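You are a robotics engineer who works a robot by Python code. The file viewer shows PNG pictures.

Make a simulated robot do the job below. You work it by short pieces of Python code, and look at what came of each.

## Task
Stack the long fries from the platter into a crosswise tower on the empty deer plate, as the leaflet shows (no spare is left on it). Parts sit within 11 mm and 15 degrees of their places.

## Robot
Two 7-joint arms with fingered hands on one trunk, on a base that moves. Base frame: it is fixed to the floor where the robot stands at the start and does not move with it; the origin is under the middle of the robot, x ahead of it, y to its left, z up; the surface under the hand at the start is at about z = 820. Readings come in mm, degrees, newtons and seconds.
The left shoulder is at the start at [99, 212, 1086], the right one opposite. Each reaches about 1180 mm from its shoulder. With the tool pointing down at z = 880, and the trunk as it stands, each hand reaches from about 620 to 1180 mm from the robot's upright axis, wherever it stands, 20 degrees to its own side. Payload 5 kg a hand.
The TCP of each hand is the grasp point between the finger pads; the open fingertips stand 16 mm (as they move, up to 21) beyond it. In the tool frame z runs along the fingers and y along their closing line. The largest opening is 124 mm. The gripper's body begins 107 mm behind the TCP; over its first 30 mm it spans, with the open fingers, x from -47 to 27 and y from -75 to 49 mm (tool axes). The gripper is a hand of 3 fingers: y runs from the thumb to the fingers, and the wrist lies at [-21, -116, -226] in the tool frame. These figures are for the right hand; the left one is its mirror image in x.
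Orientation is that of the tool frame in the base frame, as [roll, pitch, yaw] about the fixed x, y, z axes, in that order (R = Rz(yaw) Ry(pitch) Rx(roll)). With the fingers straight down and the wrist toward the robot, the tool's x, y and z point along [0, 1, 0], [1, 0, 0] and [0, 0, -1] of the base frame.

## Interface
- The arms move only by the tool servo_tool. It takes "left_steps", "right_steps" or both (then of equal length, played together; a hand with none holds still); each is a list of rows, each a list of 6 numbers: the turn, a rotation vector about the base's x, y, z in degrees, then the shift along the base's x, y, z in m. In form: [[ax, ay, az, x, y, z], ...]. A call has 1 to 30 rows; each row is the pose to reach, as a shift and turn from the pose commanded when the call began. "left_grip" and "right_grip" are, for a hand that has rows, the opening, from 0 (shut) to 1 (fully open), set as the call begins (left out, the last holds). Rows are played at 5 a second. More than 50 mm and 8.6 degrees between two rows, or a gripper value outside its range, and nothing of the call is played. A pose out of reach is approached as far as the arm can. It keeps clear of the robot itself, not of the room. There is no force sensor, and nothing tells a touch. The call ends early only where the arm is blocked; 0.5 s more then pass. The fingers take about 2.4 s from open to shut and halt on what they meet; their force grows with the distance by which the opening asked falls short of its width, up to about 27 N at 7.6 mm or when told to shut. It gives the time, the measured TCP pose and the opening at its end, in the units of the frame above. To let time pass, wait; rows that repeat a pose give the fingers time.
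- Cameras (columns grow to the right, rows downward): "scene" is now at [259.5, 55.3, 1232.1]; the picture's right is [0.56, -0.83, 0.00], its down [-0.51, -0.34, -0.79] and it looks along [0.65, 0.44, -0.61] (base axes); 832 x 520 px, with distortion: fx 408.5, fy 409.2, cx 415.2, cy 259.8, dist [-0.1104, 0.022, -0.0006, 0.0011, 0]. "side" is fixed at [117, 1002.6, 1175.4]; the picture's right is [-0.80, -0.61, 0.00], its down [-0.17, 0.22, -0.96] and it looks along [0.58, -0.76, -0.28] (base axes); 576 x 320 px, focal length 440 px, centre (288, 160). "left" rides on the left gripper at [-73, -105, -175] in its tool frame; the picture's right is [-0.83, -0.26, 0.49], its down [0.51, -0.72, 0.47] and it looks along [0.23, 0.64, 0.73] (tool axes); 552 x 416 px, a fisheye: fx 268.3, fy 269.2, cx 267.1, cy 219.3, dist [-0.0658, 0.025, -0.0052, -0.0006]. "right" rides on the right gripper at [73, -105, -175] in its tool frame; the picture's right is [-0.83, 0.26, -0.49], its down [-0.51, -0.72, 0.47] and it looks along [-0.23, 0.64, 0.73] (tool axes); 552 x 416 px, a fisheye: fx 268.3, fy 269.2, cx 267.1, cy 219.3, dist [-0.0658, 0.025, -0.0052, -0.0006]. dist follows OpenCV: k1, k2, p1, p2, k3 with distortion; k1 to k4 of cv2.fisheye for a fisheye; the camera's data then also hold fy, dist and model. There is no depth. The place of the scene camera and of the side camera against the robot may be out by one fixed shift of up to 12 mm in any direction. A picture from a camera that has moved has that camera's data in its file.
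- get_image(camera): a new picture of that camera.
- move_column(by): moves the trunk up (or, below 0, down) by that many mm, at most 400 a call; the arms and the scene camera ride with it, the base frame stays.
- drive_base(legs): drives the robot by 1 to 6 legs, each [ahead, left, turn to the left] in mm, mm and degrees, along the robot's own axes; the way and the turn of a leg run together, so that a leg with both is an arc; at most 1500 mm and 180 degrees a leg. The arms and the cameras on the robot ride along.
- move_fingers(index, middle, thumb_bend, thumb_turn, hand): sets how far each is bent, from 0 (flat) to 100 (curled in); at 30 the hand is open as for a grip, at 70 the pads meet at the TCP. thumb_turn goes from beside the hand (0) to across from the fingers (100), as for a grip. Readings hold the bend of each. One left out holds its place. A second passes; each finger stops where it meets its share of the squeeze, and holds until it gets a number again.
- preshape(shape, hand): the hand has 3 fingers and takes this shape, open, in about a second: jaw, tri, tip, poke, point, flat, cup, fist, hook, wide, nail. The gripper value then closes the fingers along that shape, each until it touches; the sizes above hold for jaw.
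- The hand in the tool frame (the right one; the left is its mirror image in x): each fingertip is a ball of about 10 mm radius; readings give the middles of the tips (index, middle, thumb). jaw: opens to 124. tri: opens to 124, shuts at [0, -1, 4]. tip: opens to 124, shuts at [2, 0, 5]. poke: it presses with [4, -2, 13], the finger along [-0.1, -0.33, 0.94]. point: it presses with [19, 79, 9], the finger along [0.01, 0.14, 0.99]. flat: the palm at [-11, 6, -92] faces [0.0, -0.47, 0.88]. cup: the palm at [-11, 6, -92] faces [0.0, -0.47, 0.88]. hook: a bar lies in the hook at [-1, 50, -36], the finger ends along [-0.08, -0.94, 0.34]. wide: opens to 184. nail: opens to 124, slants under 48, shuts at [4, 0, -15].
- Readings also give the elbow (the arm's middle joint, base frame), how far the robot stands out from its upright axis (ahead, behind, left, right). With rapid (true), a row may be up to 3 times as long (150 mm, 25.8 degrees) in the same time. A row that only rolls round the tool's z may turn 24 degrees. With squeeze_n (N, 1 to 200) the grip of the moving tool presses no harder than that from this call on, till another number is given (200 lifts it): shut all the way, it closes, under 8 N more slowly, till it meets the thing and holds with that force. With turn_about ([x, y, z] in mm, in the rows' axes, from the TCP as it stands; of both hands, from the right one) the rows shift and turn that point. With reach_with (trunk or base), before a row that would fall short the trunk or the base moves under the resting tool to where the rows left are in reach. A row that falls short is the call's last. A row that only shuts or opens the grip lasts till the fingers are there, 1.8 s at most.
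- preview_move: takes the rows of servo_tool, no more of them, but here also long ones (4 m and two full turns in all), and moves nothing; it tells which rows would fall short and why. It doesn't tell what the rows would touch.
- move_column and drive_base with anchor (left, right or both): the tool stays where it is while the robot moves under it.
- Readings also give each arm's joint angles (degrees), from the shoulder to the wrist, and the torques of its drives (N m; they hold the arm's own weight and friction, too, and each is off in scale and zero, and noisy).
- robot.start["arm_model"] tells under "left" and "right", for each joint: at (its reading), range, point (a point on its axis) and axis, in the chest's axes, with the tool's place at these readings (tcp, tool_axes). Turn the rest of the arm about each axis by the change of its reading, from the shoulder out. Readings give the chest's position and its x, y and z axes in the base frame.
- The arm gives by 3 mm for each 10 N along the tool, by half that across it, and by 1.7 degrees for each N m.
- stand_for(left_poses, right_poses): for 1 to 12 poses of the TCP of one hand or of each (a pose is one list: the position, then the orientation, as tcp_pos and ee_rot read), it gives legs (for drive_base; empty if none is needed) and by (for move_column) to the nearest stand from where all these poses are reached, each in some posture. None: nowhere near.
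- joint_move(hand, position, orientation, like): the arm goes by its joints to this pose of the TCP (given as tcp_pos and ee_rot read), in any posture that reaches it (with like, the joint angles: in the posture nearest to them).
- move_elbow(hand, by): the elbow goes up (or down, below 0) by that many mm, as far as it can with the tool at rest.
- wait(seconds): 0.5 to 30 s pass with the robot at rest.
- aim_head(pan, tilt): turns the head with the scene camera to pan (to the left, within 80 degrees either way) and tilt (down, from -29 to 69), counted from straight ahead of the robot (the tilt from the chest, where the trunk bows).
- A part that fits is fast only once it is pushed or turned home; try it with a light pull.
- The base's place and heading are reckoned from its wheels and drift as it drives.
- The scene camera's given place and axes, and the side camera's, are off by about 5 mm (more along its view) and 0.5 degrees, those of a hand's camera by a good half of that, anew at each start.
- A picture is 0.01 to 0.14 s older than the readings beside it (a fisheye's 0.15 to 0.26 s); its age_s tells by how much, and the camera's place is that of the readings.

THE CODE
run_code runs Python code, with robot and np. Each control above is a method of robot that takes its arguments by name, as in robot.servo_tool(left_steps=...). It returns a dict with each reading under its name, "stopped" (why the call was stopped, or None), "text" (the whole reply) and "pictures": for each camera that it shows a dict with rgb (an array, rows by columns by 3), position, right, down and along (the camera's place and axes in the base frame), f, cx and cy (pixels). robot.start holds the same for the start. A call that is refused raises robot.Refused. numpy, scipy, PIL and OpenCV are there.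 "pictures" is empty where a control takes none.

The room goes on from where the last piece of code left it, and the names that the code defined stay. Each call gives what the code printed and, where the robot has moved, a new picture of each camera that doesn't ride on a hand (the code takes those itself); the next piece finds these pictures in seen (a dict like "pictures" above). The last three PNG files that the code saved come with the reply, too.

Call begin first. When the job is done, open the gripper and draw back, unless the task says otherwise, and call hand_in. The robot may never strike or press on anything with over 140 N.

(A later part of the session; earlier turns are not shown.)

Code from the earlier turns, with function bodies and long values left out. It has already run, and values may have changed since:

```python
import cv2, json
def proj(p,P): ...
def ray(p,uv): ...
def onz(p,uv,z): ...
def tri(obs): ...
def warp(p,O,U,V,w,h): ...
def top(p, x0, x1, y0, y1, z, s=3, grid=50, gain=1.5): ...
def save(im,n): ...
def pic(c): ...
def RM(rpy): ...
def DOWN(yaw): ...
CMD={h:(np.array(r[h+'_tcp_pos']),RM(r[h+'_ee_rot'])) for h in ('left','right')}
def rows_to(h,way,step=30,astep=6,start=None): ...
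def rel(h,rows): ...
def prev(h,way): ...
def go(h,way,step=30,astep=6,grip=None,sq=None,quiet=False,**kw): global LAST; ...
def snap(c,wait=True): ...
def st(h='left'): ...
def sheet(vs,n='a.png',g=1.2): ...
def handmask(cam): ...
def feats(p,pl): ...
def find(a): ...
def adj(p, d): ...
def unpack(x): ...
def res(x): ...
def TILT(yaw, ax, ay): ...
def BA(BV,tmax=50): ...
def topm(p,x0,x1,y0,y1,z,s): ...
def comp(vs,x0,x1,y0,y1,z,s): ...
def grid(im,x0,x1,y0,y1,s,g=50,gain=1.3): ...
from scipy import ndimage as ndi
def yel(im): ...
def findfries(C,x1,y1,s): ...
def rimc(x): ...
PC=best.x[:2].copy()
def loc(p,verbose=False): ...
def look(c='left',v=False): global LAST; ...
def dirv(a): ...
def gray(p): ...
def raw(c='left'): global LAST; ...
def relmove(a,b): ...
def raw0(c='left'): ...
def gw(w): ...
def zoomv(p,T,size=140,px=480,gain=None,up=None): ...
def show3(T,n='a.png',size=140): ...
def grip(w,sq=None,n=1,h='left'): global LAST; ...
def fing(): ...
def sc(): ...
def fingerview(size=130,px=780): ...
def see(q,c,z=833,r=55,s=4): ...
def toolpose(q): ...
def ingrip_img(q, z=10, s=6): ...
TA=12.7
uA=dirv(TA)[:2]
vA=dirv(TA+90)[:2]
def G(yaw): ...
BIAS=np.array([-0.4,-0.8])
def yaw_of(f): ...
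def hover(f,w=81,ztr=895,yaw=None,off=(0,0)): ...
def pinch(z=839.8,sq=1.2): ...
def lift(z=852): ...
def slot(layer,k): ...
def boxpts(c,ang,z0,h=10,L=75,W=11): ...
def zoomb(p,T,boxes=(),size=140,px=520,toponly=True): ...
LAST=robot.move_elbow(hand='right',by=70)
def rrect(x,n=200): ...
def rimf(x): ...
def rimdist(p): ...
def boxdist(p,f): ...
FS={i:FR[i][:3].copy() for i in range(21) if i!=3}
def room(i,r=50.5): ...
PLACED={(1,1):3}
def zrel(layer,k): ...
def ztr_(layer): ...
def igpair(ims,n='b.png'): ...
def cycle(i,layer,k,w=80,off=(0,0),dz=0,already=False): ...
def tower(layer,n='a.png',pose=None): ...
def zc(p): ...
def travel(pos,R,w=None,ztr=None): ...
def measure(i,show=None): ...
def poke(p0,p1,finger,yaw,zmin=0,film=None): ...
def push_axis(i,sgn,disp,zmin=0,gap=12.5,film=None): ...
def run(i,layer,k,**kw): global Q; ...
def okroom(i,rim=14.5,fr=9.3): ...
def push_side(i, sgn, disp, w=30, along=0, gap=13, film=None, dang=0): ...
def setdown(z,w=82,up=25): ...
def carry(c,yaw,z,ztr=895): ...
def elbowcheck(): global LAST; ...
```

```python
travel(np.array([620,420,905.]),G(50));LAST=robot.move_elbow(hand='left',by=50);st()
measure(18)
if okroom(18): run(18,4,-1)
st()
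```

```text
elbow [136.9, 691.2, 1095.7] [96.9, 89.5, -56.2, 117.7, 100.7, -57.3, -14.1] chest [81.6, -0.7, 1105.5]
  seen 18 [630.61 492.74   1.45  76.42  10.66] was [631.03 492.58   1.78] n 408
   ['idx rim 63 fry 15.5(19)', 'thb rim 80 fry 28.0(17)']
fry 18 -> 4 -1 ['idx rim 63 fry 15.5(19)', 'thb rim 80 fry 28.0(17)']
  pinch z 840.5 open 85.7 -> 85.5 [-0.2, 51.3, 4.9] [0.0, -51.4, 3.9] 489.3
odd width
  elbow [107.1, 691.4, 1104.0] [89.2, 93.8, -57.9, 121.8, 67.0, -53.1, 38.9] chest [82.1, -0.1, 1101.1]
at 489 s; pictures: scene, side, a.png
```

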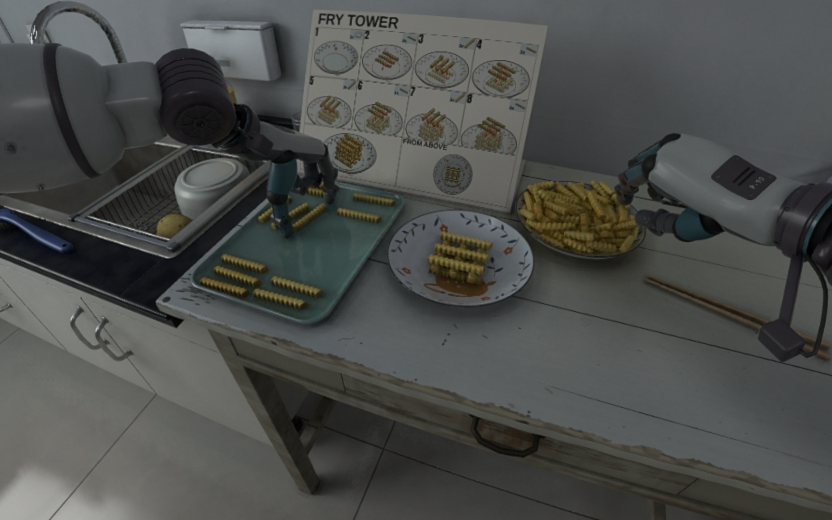

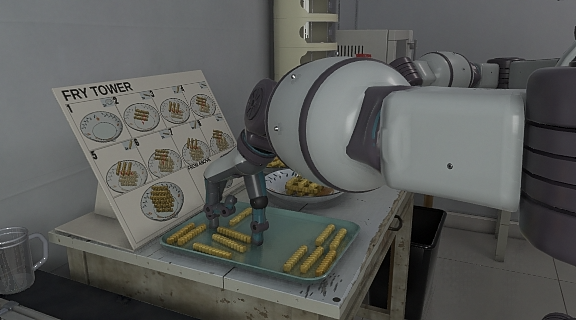

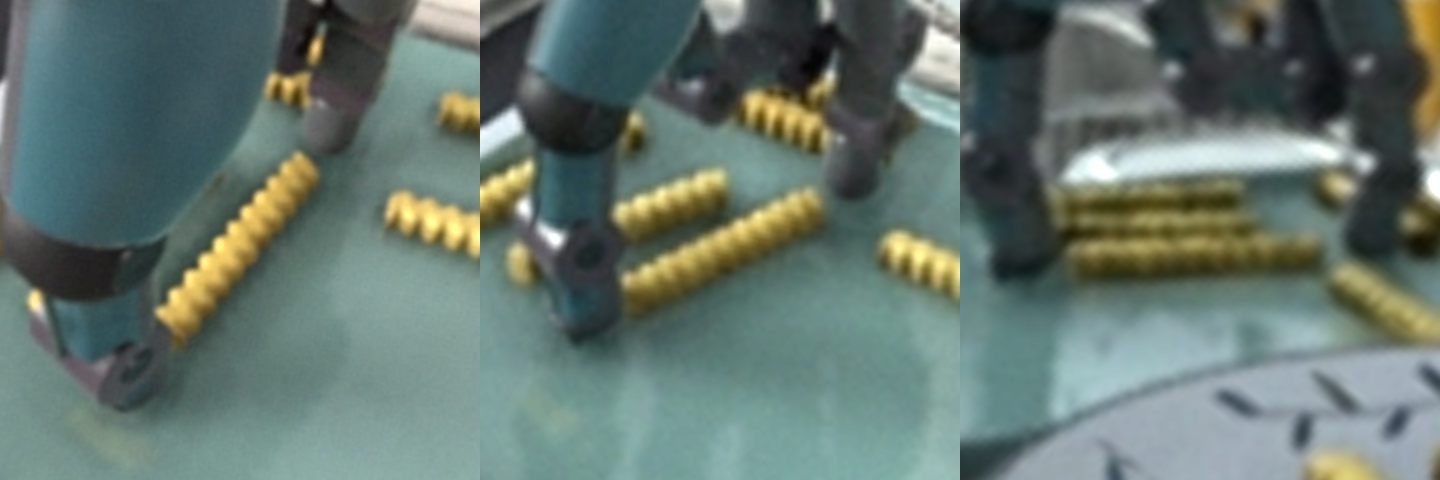

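```python
def tipd(): return LAST['left_fingertips'][0][1]-LAST['left_fingertips'][2][1]
def ease(sq=1.2):
    for k in range(4):
        if tipd()<96.5: break
        p=CMD['left'][0];go('left',[((p[0],p[1],p[2]+0.6),None)],quiet=True);grip(60,sq,n=6)
        print('  eased',LAST['left_tcp_pos'],tipd(),LAST['left_gripper_width'])
def pinch(z=840.0,sq=1.2):
    p=CMD['left'][0]
    go('left',[((p[0],p[1],845),None,5),((p[0],p[1],z),None,2)],quiet=True)
    z1=LAST['left_tcp_pos'][2];w1=LAST['left_gripper_width']
    grip(60,sq,n=7);ease(sq);w=LAST['left_gripper_width']
    print('  pinch z',z1,LAST['left_tcp_pos'][2],'open',w1,'->',w,'tips',round(tipd(),1),LAST['clock'])
    return w
def finish(i,layer,k,dz=0):
    w1=LAST['left_gripper_width']
    if not 90.5<tipd()<96.5 or LAST['left_tcp_pos'][2]>842.6: print('odd pinch',tipd(),LAST['left_tcp_pos']);return False
    w2=lift()
    if w1-w2>1.8 or tipd()<90: print('slipping',tipd());return False
    a=raw0();c,yw=slot(layer,k);z=zrel(layer,k)+dz
    w3=carry(c,yw,z,ztr_(layer))
    if w1-w3>4: print('lost');return False
    b=raw0();setdown(z);igpair([a,b]);PLACED[(layer,k)]=i;del FS[i];return True
def cycle(i,layer,k,w=80,off=(0,0),dz=0):
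    f=FS[i];print('fry',i,'->',layer,k,room(i))
    hover(f,w=w,ztr=895,off=off);pinch()
    return finish(i,layer,k,dz)
ease()
if finish(18,4,-1): Q=tower(4)
else: show3(np.r_[CMD['left'][0][:2],835])
```

```text
eased [630.8, 492.8, 840.4] 102.69999999999999 85.5
  eased [630.8, 492.8, 840.6] 102.69999999999999 85.5
  eased [630.8, 492.8, 840.6] 102.69999999999999 85.5
  eased [630.8, 492.8, 840.7] 102.69999999999999 85.5
odd pinch 102.69999999999999 [630.8, 492.8, 840.7]
at 498 s; pictures: scene, side, a.png
```

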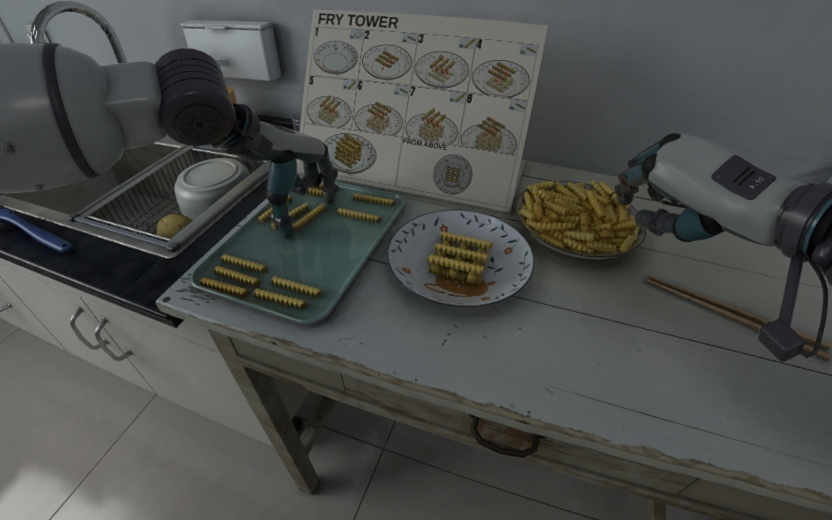

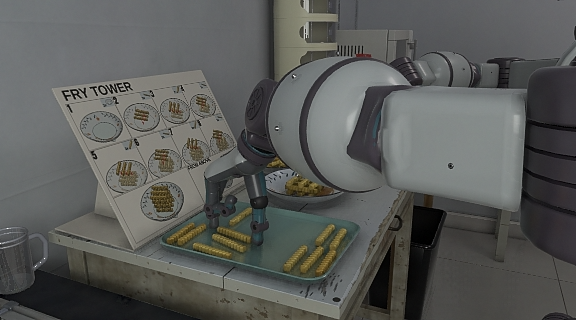

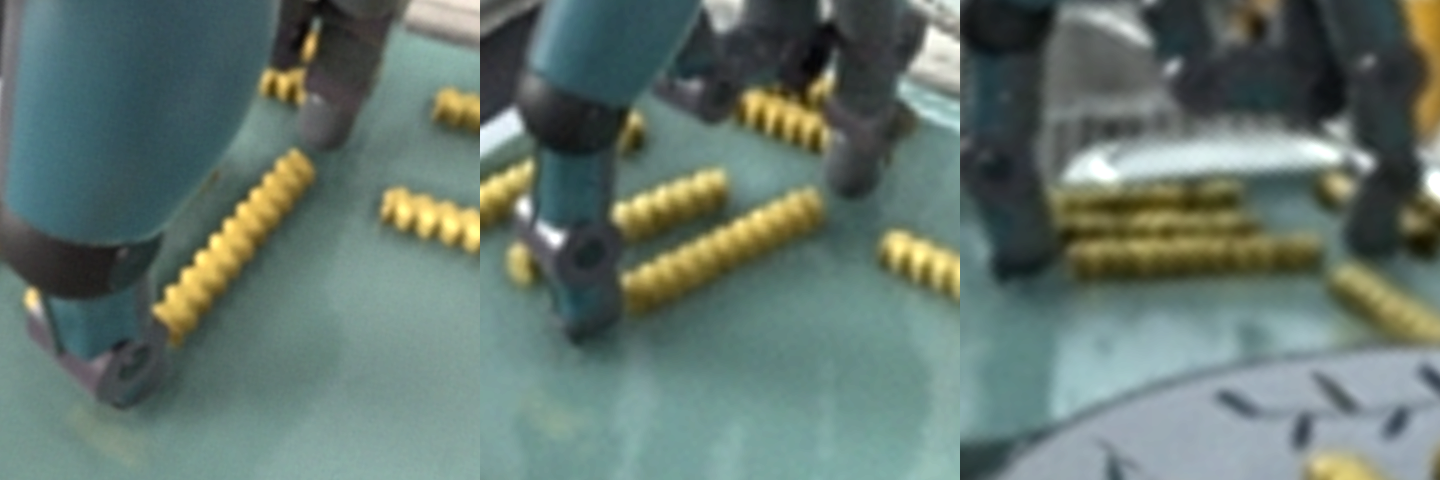

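```python
p=CMD['left'][0]
grip(80,n=2);fing()
go('left',[((p[0],p[1],847),None,3)]);grip(80,n=3);fing()
go('left',[((p[0],p[1],843),None,2)]);fing()
go('left',[((p[0],p[1],841.5),None,2)]);fing()
grip(60,1.2,n=7);fing()
q=look('left',True)
show3(np.r_[CMD['left'][0][:2],835])
```

```text
w 85.5 [-0.2, 51.3, 4.9] [0.0, -51.4, 3.9] [42.0, 94.0, 44.0, 99.0] [630.8, 492.8, 840.7] 505.2
left [631.2, 493.0, 847.0] [179.0, 0.3, 91.5] err [1.  1.1 0. ] w 85.8
  w 85.8 [-0.4, 51.8, 6.0] [0.0, -51.4, 3.9] [41.0, 94.0, 44.0, 99.0] [631.3, 493.1, 847.0] 506.8
left [631.9, 493.7, 844.6] [178.8, 0.3, 91.7] err [1.7 1.8 1.6] w 85.8
  w 85.8 [-0.4, 51.7, 4.7] [0.0, -51.4, 3.9] [41.0, 94.0, 44.0, 99.0] [631.9, 493.7, 844.6] 507.5
left [631.1, 493.8, 842.5] [179.0, 0.0, 91.6] err [0.9 1.9 1. ] w 85.8
  w 85.8 [-0.4, 51.7, 4.7] [0.0, -51.4, 3.9] [41.0, 94.0, 44.0, 99.0] [631.1, 493.8, 842.5] 508.0
  w 76.2 [0.6, 48.4, 4.7] [-0.5, -46.7, 3.7] [44.0, 94.0, 47.0, 100.0] [631.1, 493.7, 842.6] 510.0
loc n 394 371 d [-0.02  0.07  0.    0.26  0.22 -1.31] tcp [629.91 493.08 843.15]
at 511 s; pictures: scene, side, a.png
```

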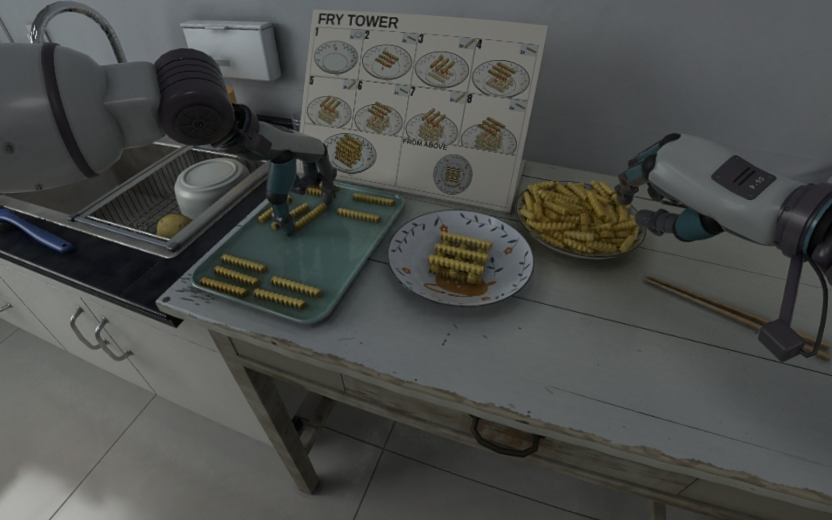

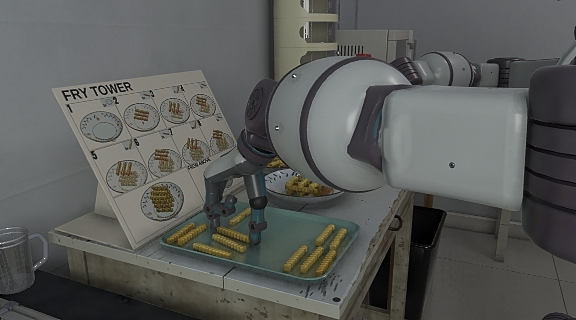

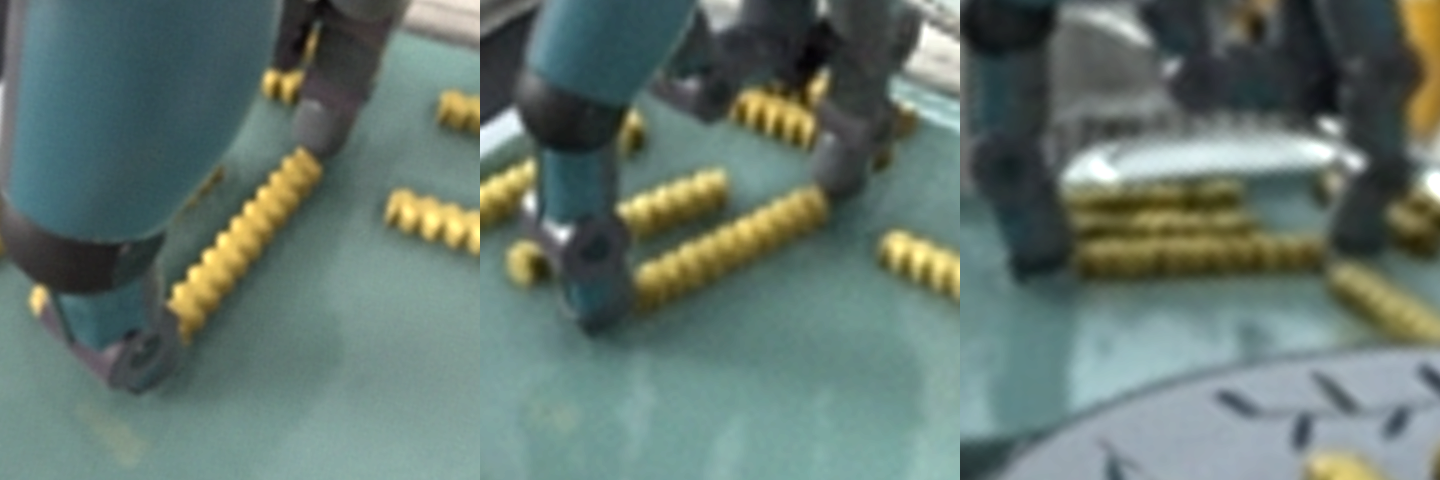

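```python
def settle_pinch(sq=1.2):
    # step down until the reading says the tips are at the platter, pinch; start over if the fingers stay halted
    for attempt in range(4):
        p=CMD['left'][0];z=min(p[2],841.4)
        for k in range(5):
            go('left',[((p[0],p[1],z),None,2)],quiet=True)
            if LAST['left_tcp_pos'][2]<841.75: break
            z-=0.8
        z1=LAST['left_tcp_pos'][2];grip(60,sq,n=7)
        print('  pinch cmd',round(z,1),'z',z1,LAST['left_tcp_pos'][2],'w',LAST['left_gripper_width'],'tips',round(tipd(),1),LAST['clock'])
        if tipd()<96.5: return
        grip(80,n=2);go('left',[((p[0],p[1],845),None,3)],quiet=True)
def pinch():
    p=CMD['left'][0]
    go('left',[((p[0],p[1],845),None,5)],quiet=True);settle_pinch()
grip(80,n=4);p=CMD['left'][0];go('left',[((p[0],p[1]-0.3,840.8),None,2)]);settle_pinch()
if finish(18,4,-1): Q=tower(4)
else: show3(np.r_[CMD['left'][0][:2],835])
```

```text
left [631.0, 493.7, 842.2] [179.0, 0.3, 91.6] err [0.8 2.1 1.4] w 82.1
  pinch cmd 838.4 z 841.0 840.9 w 70.5 tips 93.1 515.9
  lifted w 70.3 516.9
  over [666.9, 205.3, 878.0] w 70.1 520.6
  down [666.6, 204.8, 873.8] cmd [665.8  204.42 872.55] w 70.1 521.7
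at 527 s; pictures: scene, side, c.png, b.png, a.png
```

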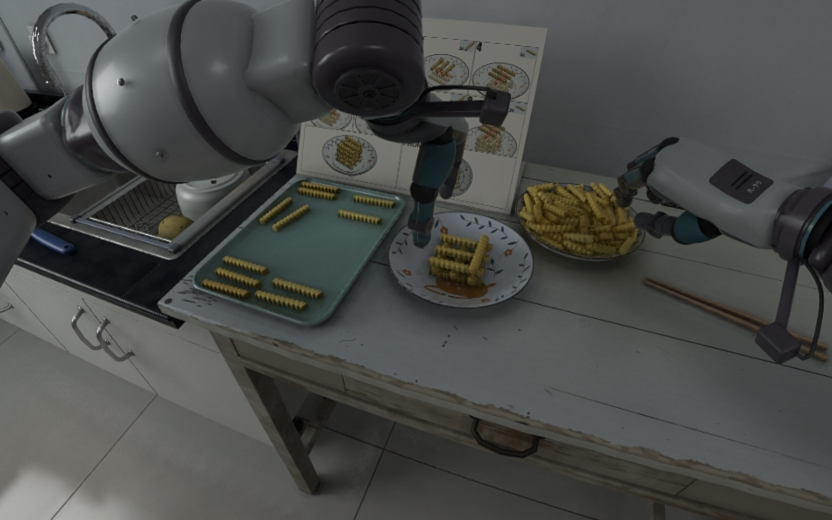

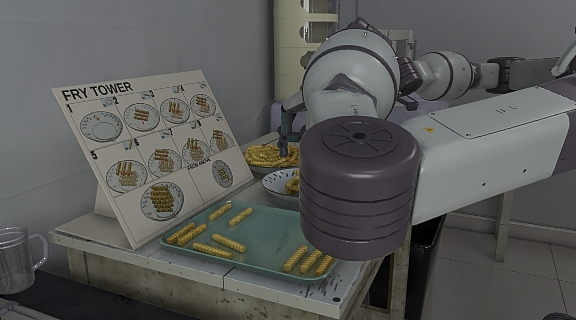

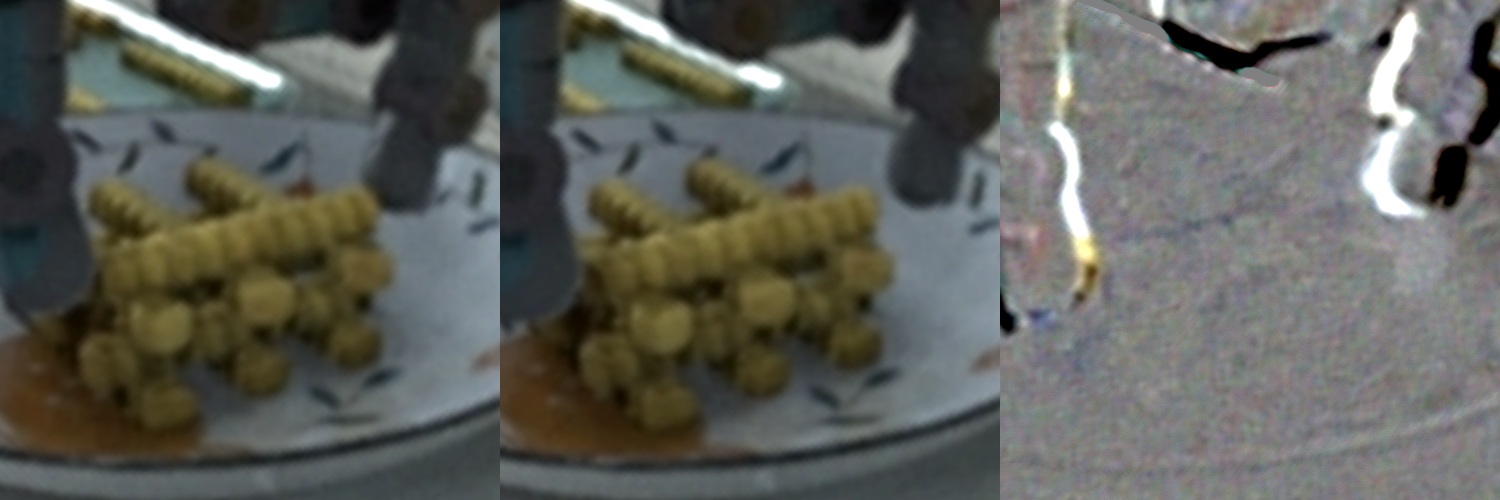

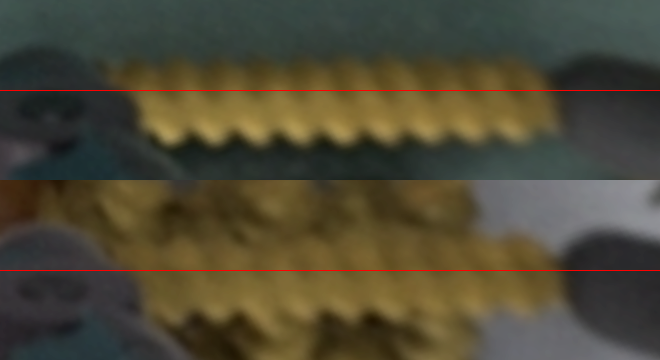

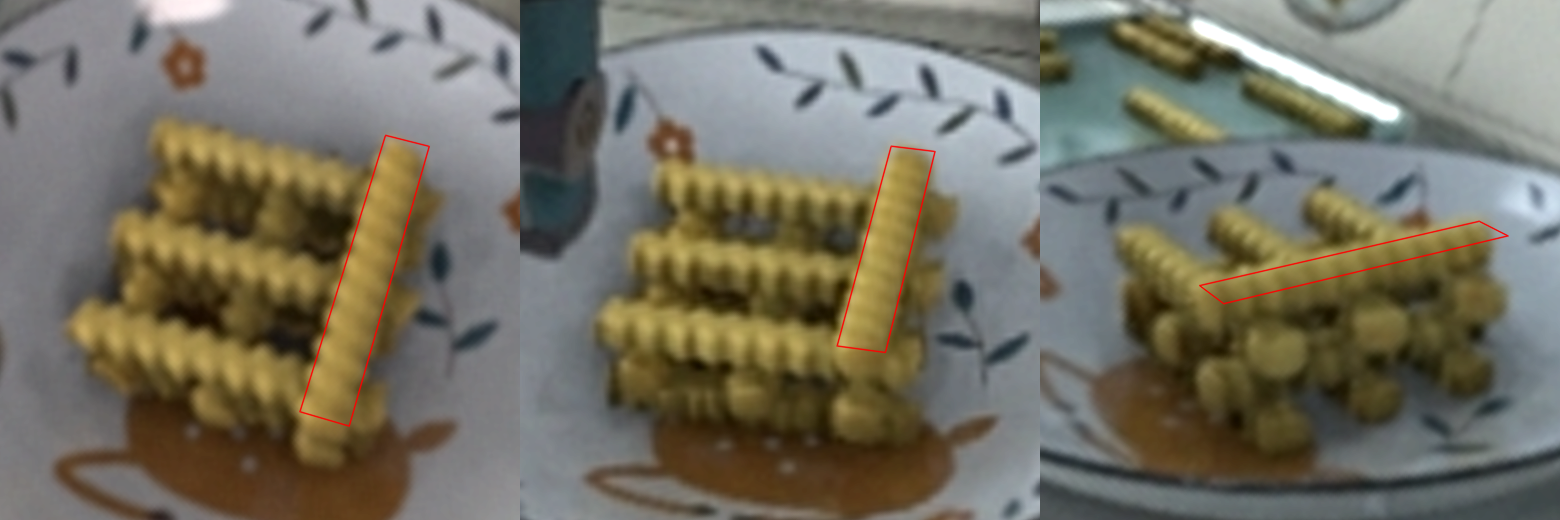

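```python
H=9.5
def zrel(layer,k): return 844.8+(layer-1)*H
def carry(c,yaw,z,ztr=895):
    p=CMD['left'][0];c=np.array(c)+BIAS+dirv(yaw-90)[:2]*(1.3 if yaw<50 else 0.6)+(np.array([-0.8,0]) if yaw<50 else 0)
    go('left',[((p[0],p[1],ztr),None,20),((c[0],c[1],ztr),G(yaw),35),((c[0],c[1],z+12),None,15),((c[0],c[1],z+5),None,4)],astep=8,quiet=True)
    w=LAST['left_gripper_width'];print('  over',LAST['left_tcp_pos'],'w',w,LAST['clock']);return w
measure(17)
if okroom(17): run(17,4,0)
st()
```

```text
seen 17 [616.16 522.31  -3.68  76.25  10.46] was [616.43 522.55  -3.87] n 402
   ['idx rim 71 fry 24.1(19)', 'thb rim 44 fry 29.0(16)']
fry 17 -> 4 0 ['idx rim 71 fry 24.1(19)', 'thb rim 44 fry 29.0(16)']
  pinch cmd 841.4 z 841.3 841.5 w 70.0 tips 92.1 536.2
  lifted w 70.0 537.1
  over [662.2, 230.9, 879.8] w 61.9 540.6
lost
  elbow [347.3, 610.9, 999.5] [101.9, 60.1, -61.0, 131.6, 48.9, -95.2, 74.5] chest [81.7, -0.7, 1104.2]
at 541 s; pictures: scene, side, a.png
```

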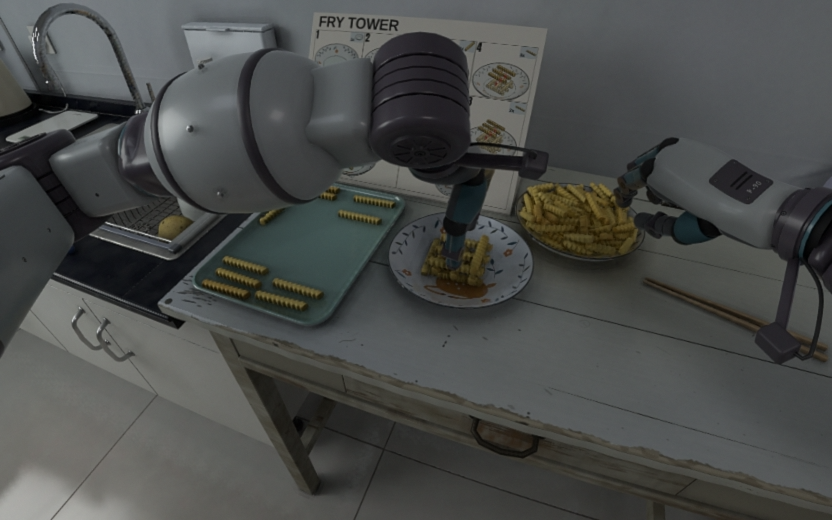

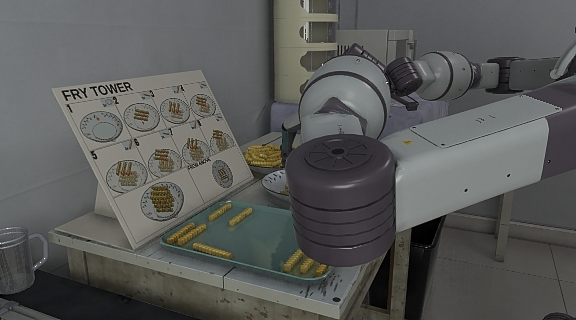

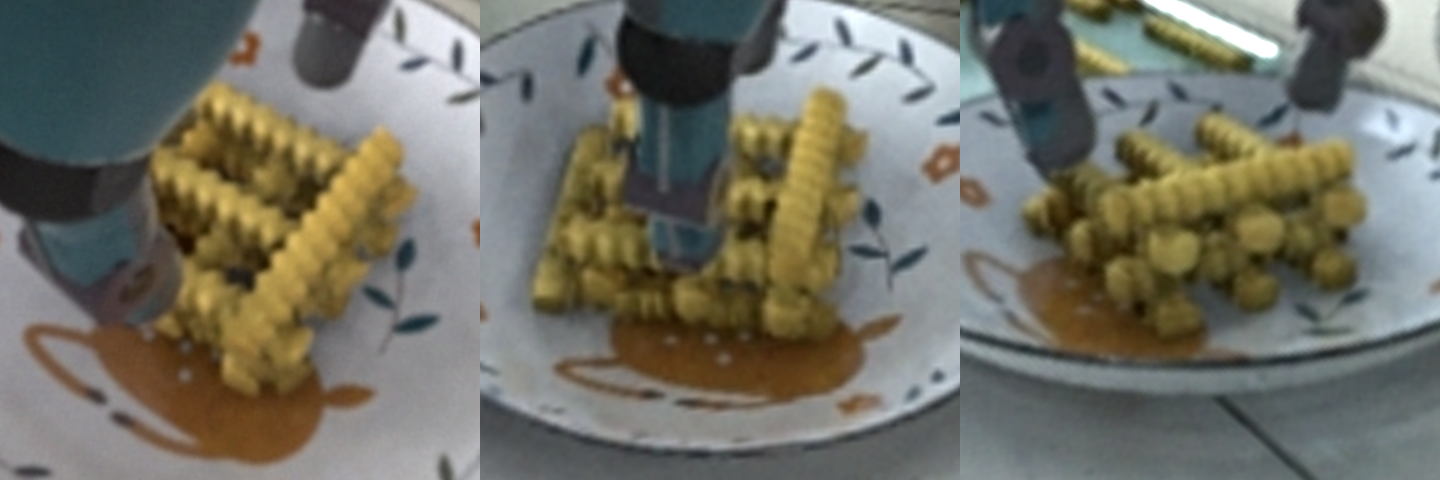

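```python
p=CMD['left'][0]
go('left',[((p[0],p[1],925),None,12)],grip=gw(80),quiet=True)
go('left',[((*(PC+vA*95+uA*10),925),G(TA+90))],quiet=True);LAST=robot.move_elbow(hand='left',by=50);st()
qa=look('left',True);qs=look('scene');qr=look('right')
go('left',[((*(PC+vA*95+uA*75),925),G(TA+90))],quiet=True)
qb=look('left',True)
B=[boxpts(slot(l,k)[0],slot(l,k)[1]+90,828.5+(l-1)*H,h=H-0.5) for (l,k) in PLACED if l>=3]
save(np.hstack([zoomb(q,np.r_[PC+vA*15,845],B,150) for q in (qa,qs,qr)]),'a.png')
save(np.hstack([grid(comp([q],590,730,180,320,835,5),590,730,180,320,5,g=20) for q in (qa,qb)]),'b.png')
```

```text
elbow [256.6, 663.9, 1091.4] [122.5, 75.0, -77.8, 130.8, 60.0, -83.1, 68.7] chest [82.3, 0.1, 1102.1]
loc n 447 412 d [-0.02 -0.02 -0.1   0.52 -0.45  0.96] tcp [651.23 326.57 924.04]
loc n 383 356 d [ 0.   -0.01  0.04  0.76  0.34 -0.91] tcp [711.76 338.97 925.55]
at 547 s; pictures: scene, side, a.png, b.png
```

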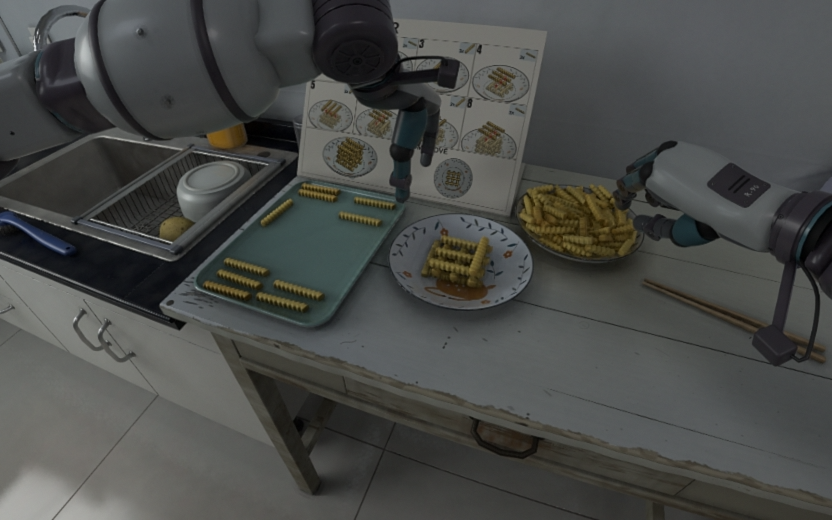

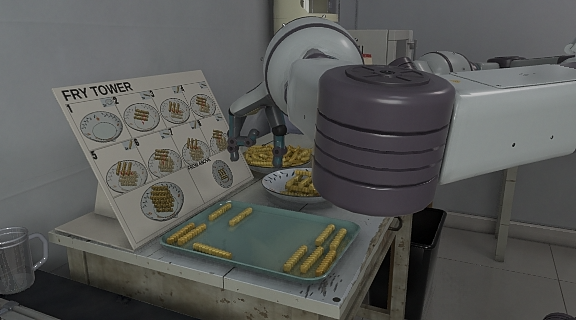

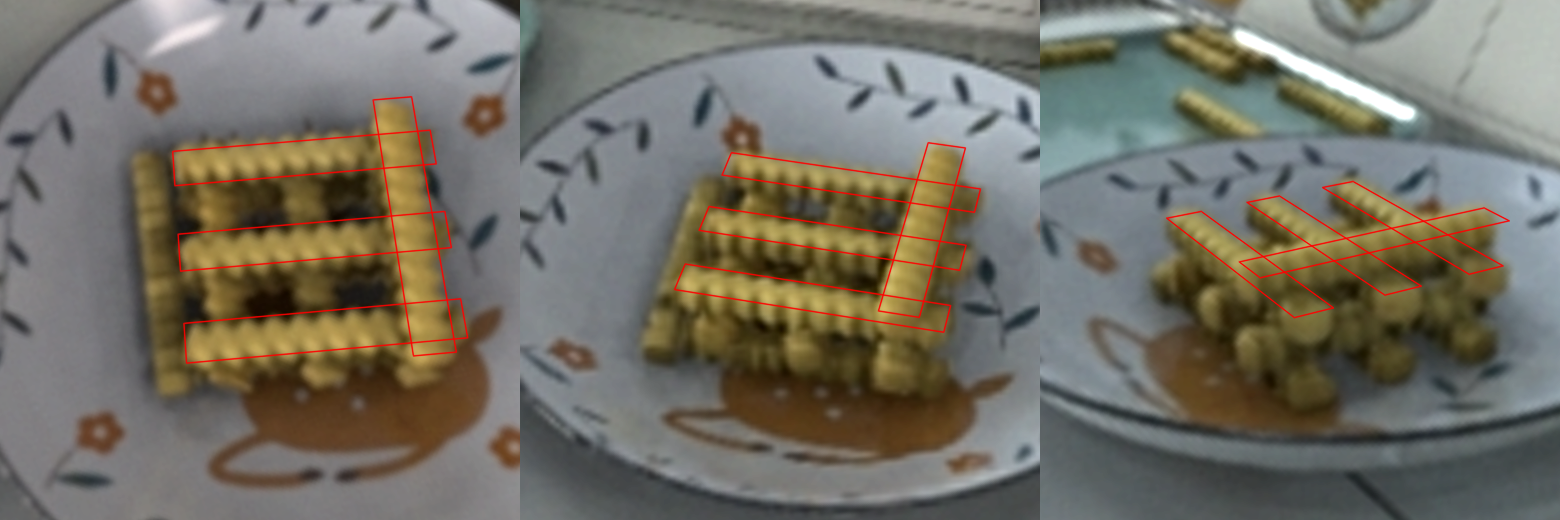

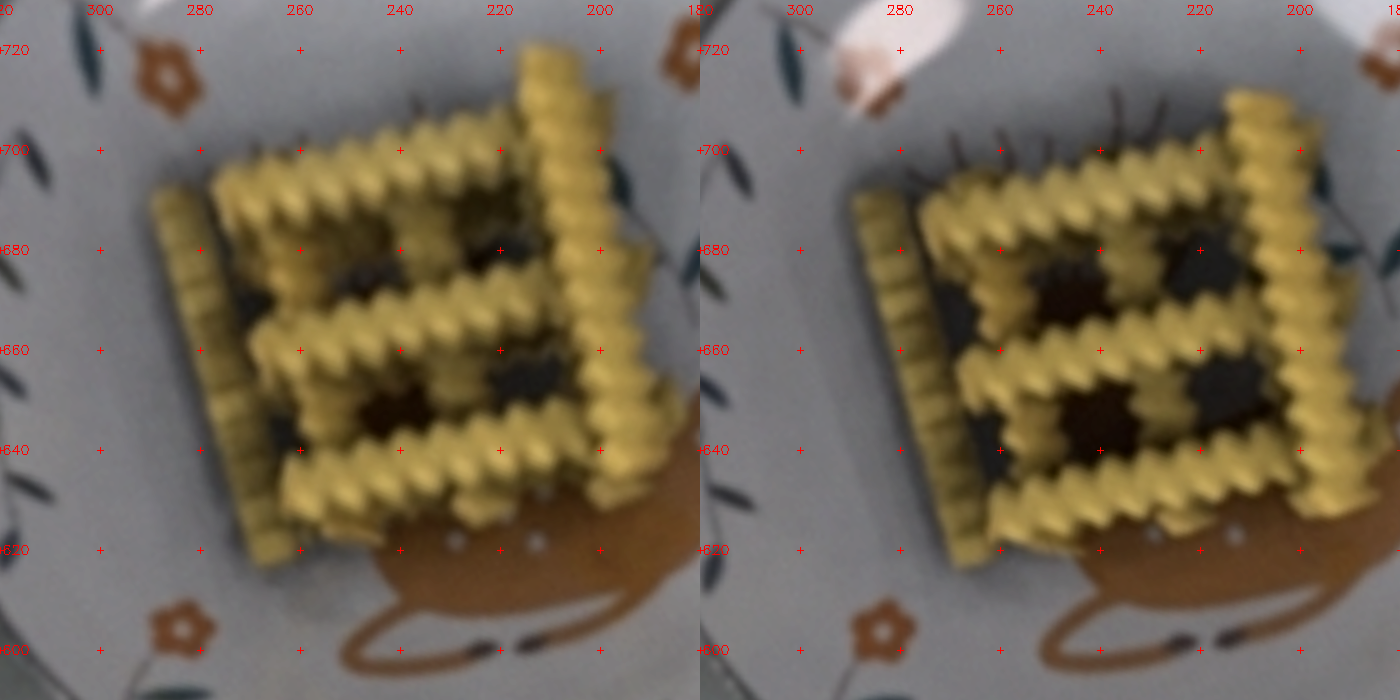

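```python
FS[17]=np.array([654.3,275.2,14.5])
def rawpx(): return robot.get_image(camera='left')['pictures']['left']['rgb']
_c=dict(position=np.array([-73,-105,-175.]),right=np.array([-0.83,-0.26,0.49]),down=np.array([0.51,-0.72,0.47]),along=np.array([0.23,0.64,0.73]))
_q=raw0();_R=_q['rot'].inv()
TC=dict(_q);TC['position']=_R.apply(_q['position']-_q['tcp'])
for k_ in('right','down','along'): TC[k_]=_R.apply(_q[k_])
print(TC['position'],TC['along'])
def toolimg(rgb,z=10,s=6):
    p=dict(TC);p['rgb']=rgb
    return warp(p,[-25,-60,z],[0,1/s,0],[1/s,0,0],120*s,50*s)
def creep(a,b):
    # shift (mm, tool x and y) of the fry's two halves between two hand pictures
    A=cv2.cvtColor(toolimg(a),cv2.COLOR_RGB2GRAY).astype(np.float32);B=cv2.cvtColor(toolimg(b),cv2.COLOR_RGB2GRAY).astype(np.float32);out=[]
    for c0,c1 in ((190,370),(380,560)):
        m=np.zeros(A.shape,np.uint8);m[:,c0:c1]=255*(ndi.binary_erosion(yel(toolimg(a))>0.14,iterations=2)[:,c0:c1]);m[:95]=0;m[205:]=0
        try:
            cc,W=cv2.findTransformECC(B,A,np.eye(2,3,dtype=np.float32),cv2.MOTION_TRANSLATION,(3,60,1e-5),m,3)
            out+=[-W[1,2]/6,-W[0,2]/6]
        except Exception as e: out+=[9,9]
    return np.array(out)
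def seat(dz=2.2):
    p=CMD['left'][0];w0=LAST['left_gripper_width'];z0=LAST['left_tcp_pos'][2]
    go('left',[((p[0],p[1],p[2]-dz),None,1.1),((p[0],p[1],p[2]-dz),None)],quiet=True)
    print('  seat z',z0,'->',LAST['left_tcp_pos'][2],'w',w0,'->',LAST['left_gripper_width'],'tips',round(tipd(),1))
def holdtest(n=4,dt=1.5):
    global LAST
    LAST=robot.wait(seconds=0.5);a=rawpx()
    for k in range(n):
        LAST=robot.wait(seconds=dt);b=rawpx();print('   t',LAST['clock'],'w',LAST['left_gripper_width'],creep(a,b))
    return a,b
measure(16);hover(FS[16]);p=CMD['left'][0]
go('left',[((p[0],p[1],845),None,5),((p[0],p[1],840.6),None,2)]);grip(60,1.2,n=7);fing()
i0=rawpx();seat();i1=rawpx();print(creep(i0,i1))
go('left',[((p[0],p[1],846),None,2)]);a,b=holdtest()
save(np.clip(np.vstack([toolimg(x)[60:240] for x in (i0,i1,a,b)])*1.4,0,255).astype(np.uint8),'a.png')
go('left',[((p[0],p[1],841.3),None,2)]);grip(80,n=4)
```

```text
[ -70.98 -102.31 -167.29] [0.24 0.64 0.73]
  seen 16 [617.27 559.83   6.14  76.53  10.71] was [617.52 559.8    6.08] n 356
   ['idx rim 26 fry 13.0(19)', 'thb rim 16 fry 78.4(13)']
left [617.2, 559.5, 841.4] [179.3, -0.2, 96.1] err [0.3 0.5 0.8] w 79.9
  w 70.6 [-0.1, 45.6, 5.6] [-0.2, -47.3, 2.7] [47.0, 94.0, 47.0, 100.0] [616.7, 559.3, 841.5] 556.0
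  seat z 841.5 -> 841.1 w 70.6 -> 70.5 tips 92.9
[0.17 0.24 0.19 0.32]
left [617.9, 559.4, 846.0] [179.3, 0.0, 96.2] err [1.  0.4 0. ] w 70.4
   t 560.0 w 70.4 [-0.   -0.01  0.   -0.  ]
   t 561.5 w 70.4 [ 0.   -0.   -0.02 -0.01]
   t 563.0 w 70.4 [-0.   -0.01 -0.   -0.  ]
   t 564.5 w 70.4 [ 0.   -0.01 -0.    0.  ]
left [616.8, 559.6, 842.1] [179.3, 0.0, 96.2] err [-0.1  0.6  0.8] w 70.4
at 567 s; pictures: scene, side, a.png
```

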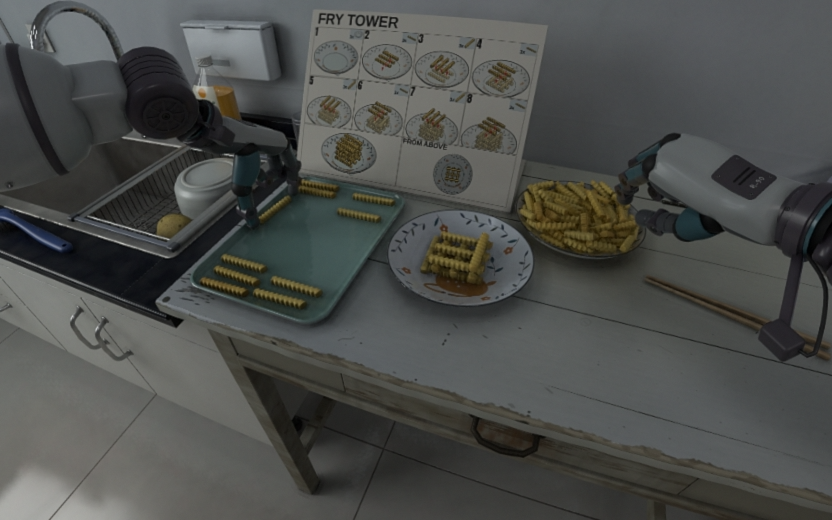

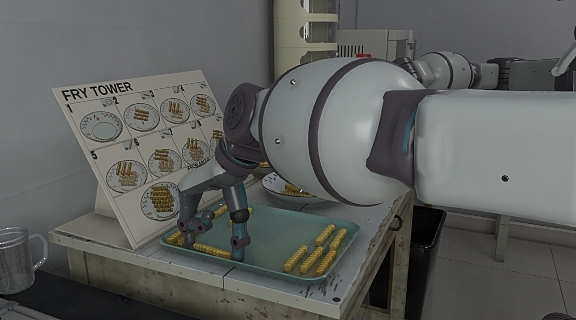

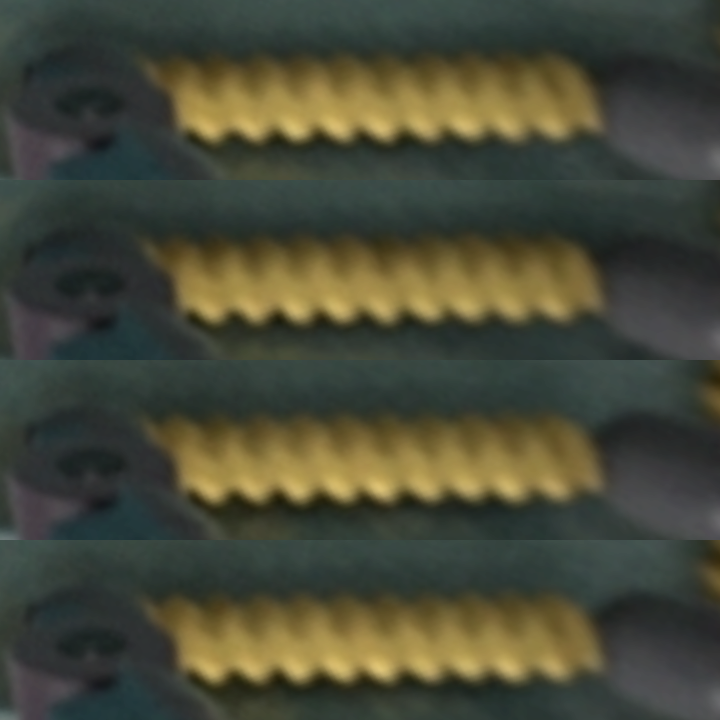

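```python
for z in (841.8,842.8):
    go('left',[((p[0],p[1],846),None,3),((p[0],p[1],z),None,2)],quiet=True);q=look('left');print('z',z,LAST['left_tcp_pos'],q['tcp_t'])
    grip(60,1.2,n=7);fing();i0=rawpx()
    go('left',[((p[0],p[1],z+3),None,1.5)],quiet=True);i1=rawpx();print(creep(i0,i1));a,b=holdtest(3)
    fing()
    go('left',[((p[0],p[1],z),None,2)],quiet=True);grip(80,n=4)
go('left',[((p[0],p[1],860),None,5)],quiet=True)
measure(16,'a.png')
```

```text
z 841.8 [619.5, 559.4, 840.6] [620.54 558.38 841.37]
  w 70.2 [0.4, 45.5, 4.8] [-0.5, -47.8, 2.7] [46.0, 94.0, 48.0, 100.0] [619.5, 559.4, 840.7] 571.1
[-0.07 -0.05 -0.02 -0.06]
   t 573.8 w 70.2 [-0.    0.    0.   -0.01]
   t 575.3 w 70.2 [ 0.   -0.01 -0.    0.  ]
   t 576.8 w 70.2 [-0.   -0.01 -0.   -0.01]
  w 70.2 [0.4, 45.5, 4.8] [-0.5, -47.8, 2.7] [46.0, 94.0, 48.0, 100.0] [619.2, 559.3, 844.2] 576.8
z 842.8 [619.8, 559.4, 841.4] [619.38 558.25 840.68]
  w 69.6 [0.1, 44.9, 4.8] [-0.2, -46.6, 2.7] [47.0, 94.0, 47.0, 100.0] [619.8, 559.4, 841.5] 582.9
[-1.6  -1.1  -1.52 -1.53]
   t 585.8 w 65.1 [-0.01 -0.02 -0.08 -0.09]
   t 587.3 w 65.1 [ 0.   -0.01 -0.05 -0.07]
   t 588.8 w 65.1 [-0.   -0.02 -0.07 -0.08]
  w 65.1 [0.1, 41.7, 5.2] [0.3, -43.7, 3.0] [49.0, 94.0, 49.0, 100.0] [618.4, 559.6, 846.6] 588.8
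  seen 16 [617.25 557.84   6.31  76.42  10.62] was [617.27 559.83   6.14] n 354
   ['idx rim 28 fry 13.5(19)', 'thb rim 18 fry 77.8(13)']
at 594 s; pictures: scene, side, a.png
```

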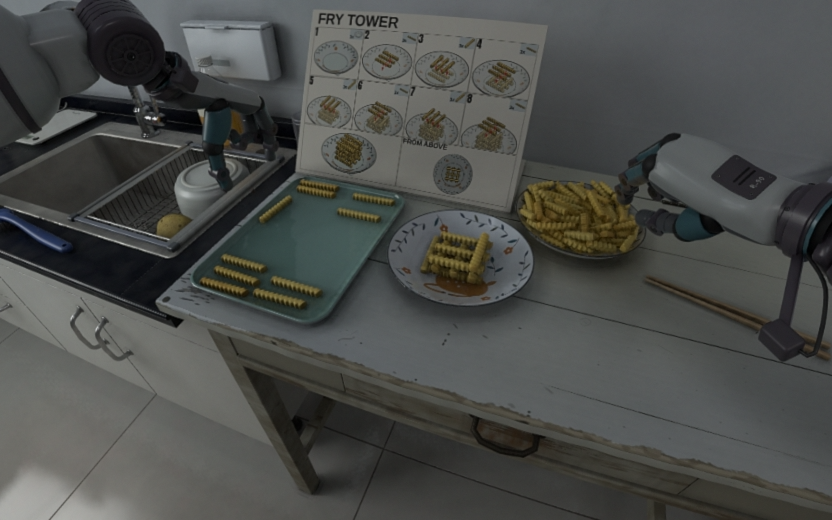

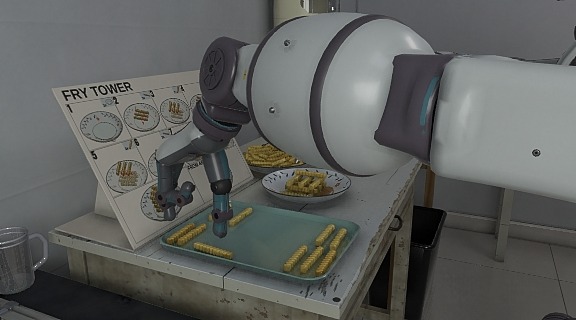

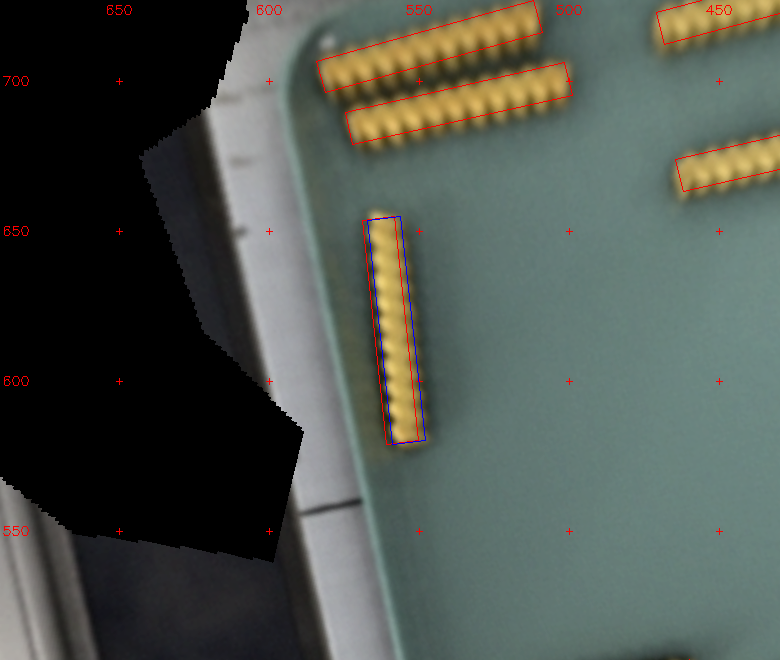

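```python
def zc(p): return float(np.interp(rimdist(p),[5,7,9,11,13,15,17],[845,844.2,843,841.6,839.6,838.2,837.6]))
F17=FS.pop(17)
travel(np.array([660,440,900.]),G(15));st()
measure(8);push_side(8,-1,70);measure(8);push_axis(8,-1,22);q=measure(8,'a.png');st()
```

```text
elbow [227.2, 672.6, 1069.7] [112.6, 78.7, -69.9, 98.7, 120.1, -75.6, -57.7] chest [81.5, -1.1, 1101.1]
  seen 8 [677.38 427.51 102.99  76.17  10.38] was [677.2  426.91 102.8 ] n 86
   ['idx rim 12 fry 46.7(10)', 'thb rim 81 fry 37.3(19)']
  push err [ 1.48  1.67 -0.3 ] [0.41 0.52 0.3 ]
  seen 8 [608.53 410.57 102.92  76.53  10.46] was [609.17 411.79 102.99] n 105
   ['idx rim 10 fry 99.0(-1)', 'thb rim 111 fry 89.7(13)']
  poke err [1.87 1.1  0.57] [1.17 1.1  0.07]
  seen 8 [603.71 431.77 102.52  76.14  10.6 ] was [603.61 432.01 102.92] n 127
   ['idx rim 31 fry 99.0(-1)', 'thb rim 93 fry 68.1(16)']
  elbow [214.3, 677.4, 1069.9] [111.4, 80.1, -69.0, 100.7, 120.8, -76.5, -59.1] chest [82.3, -0.8, 1100.8]
at 623 s; pictures: scene, side, a.png
```

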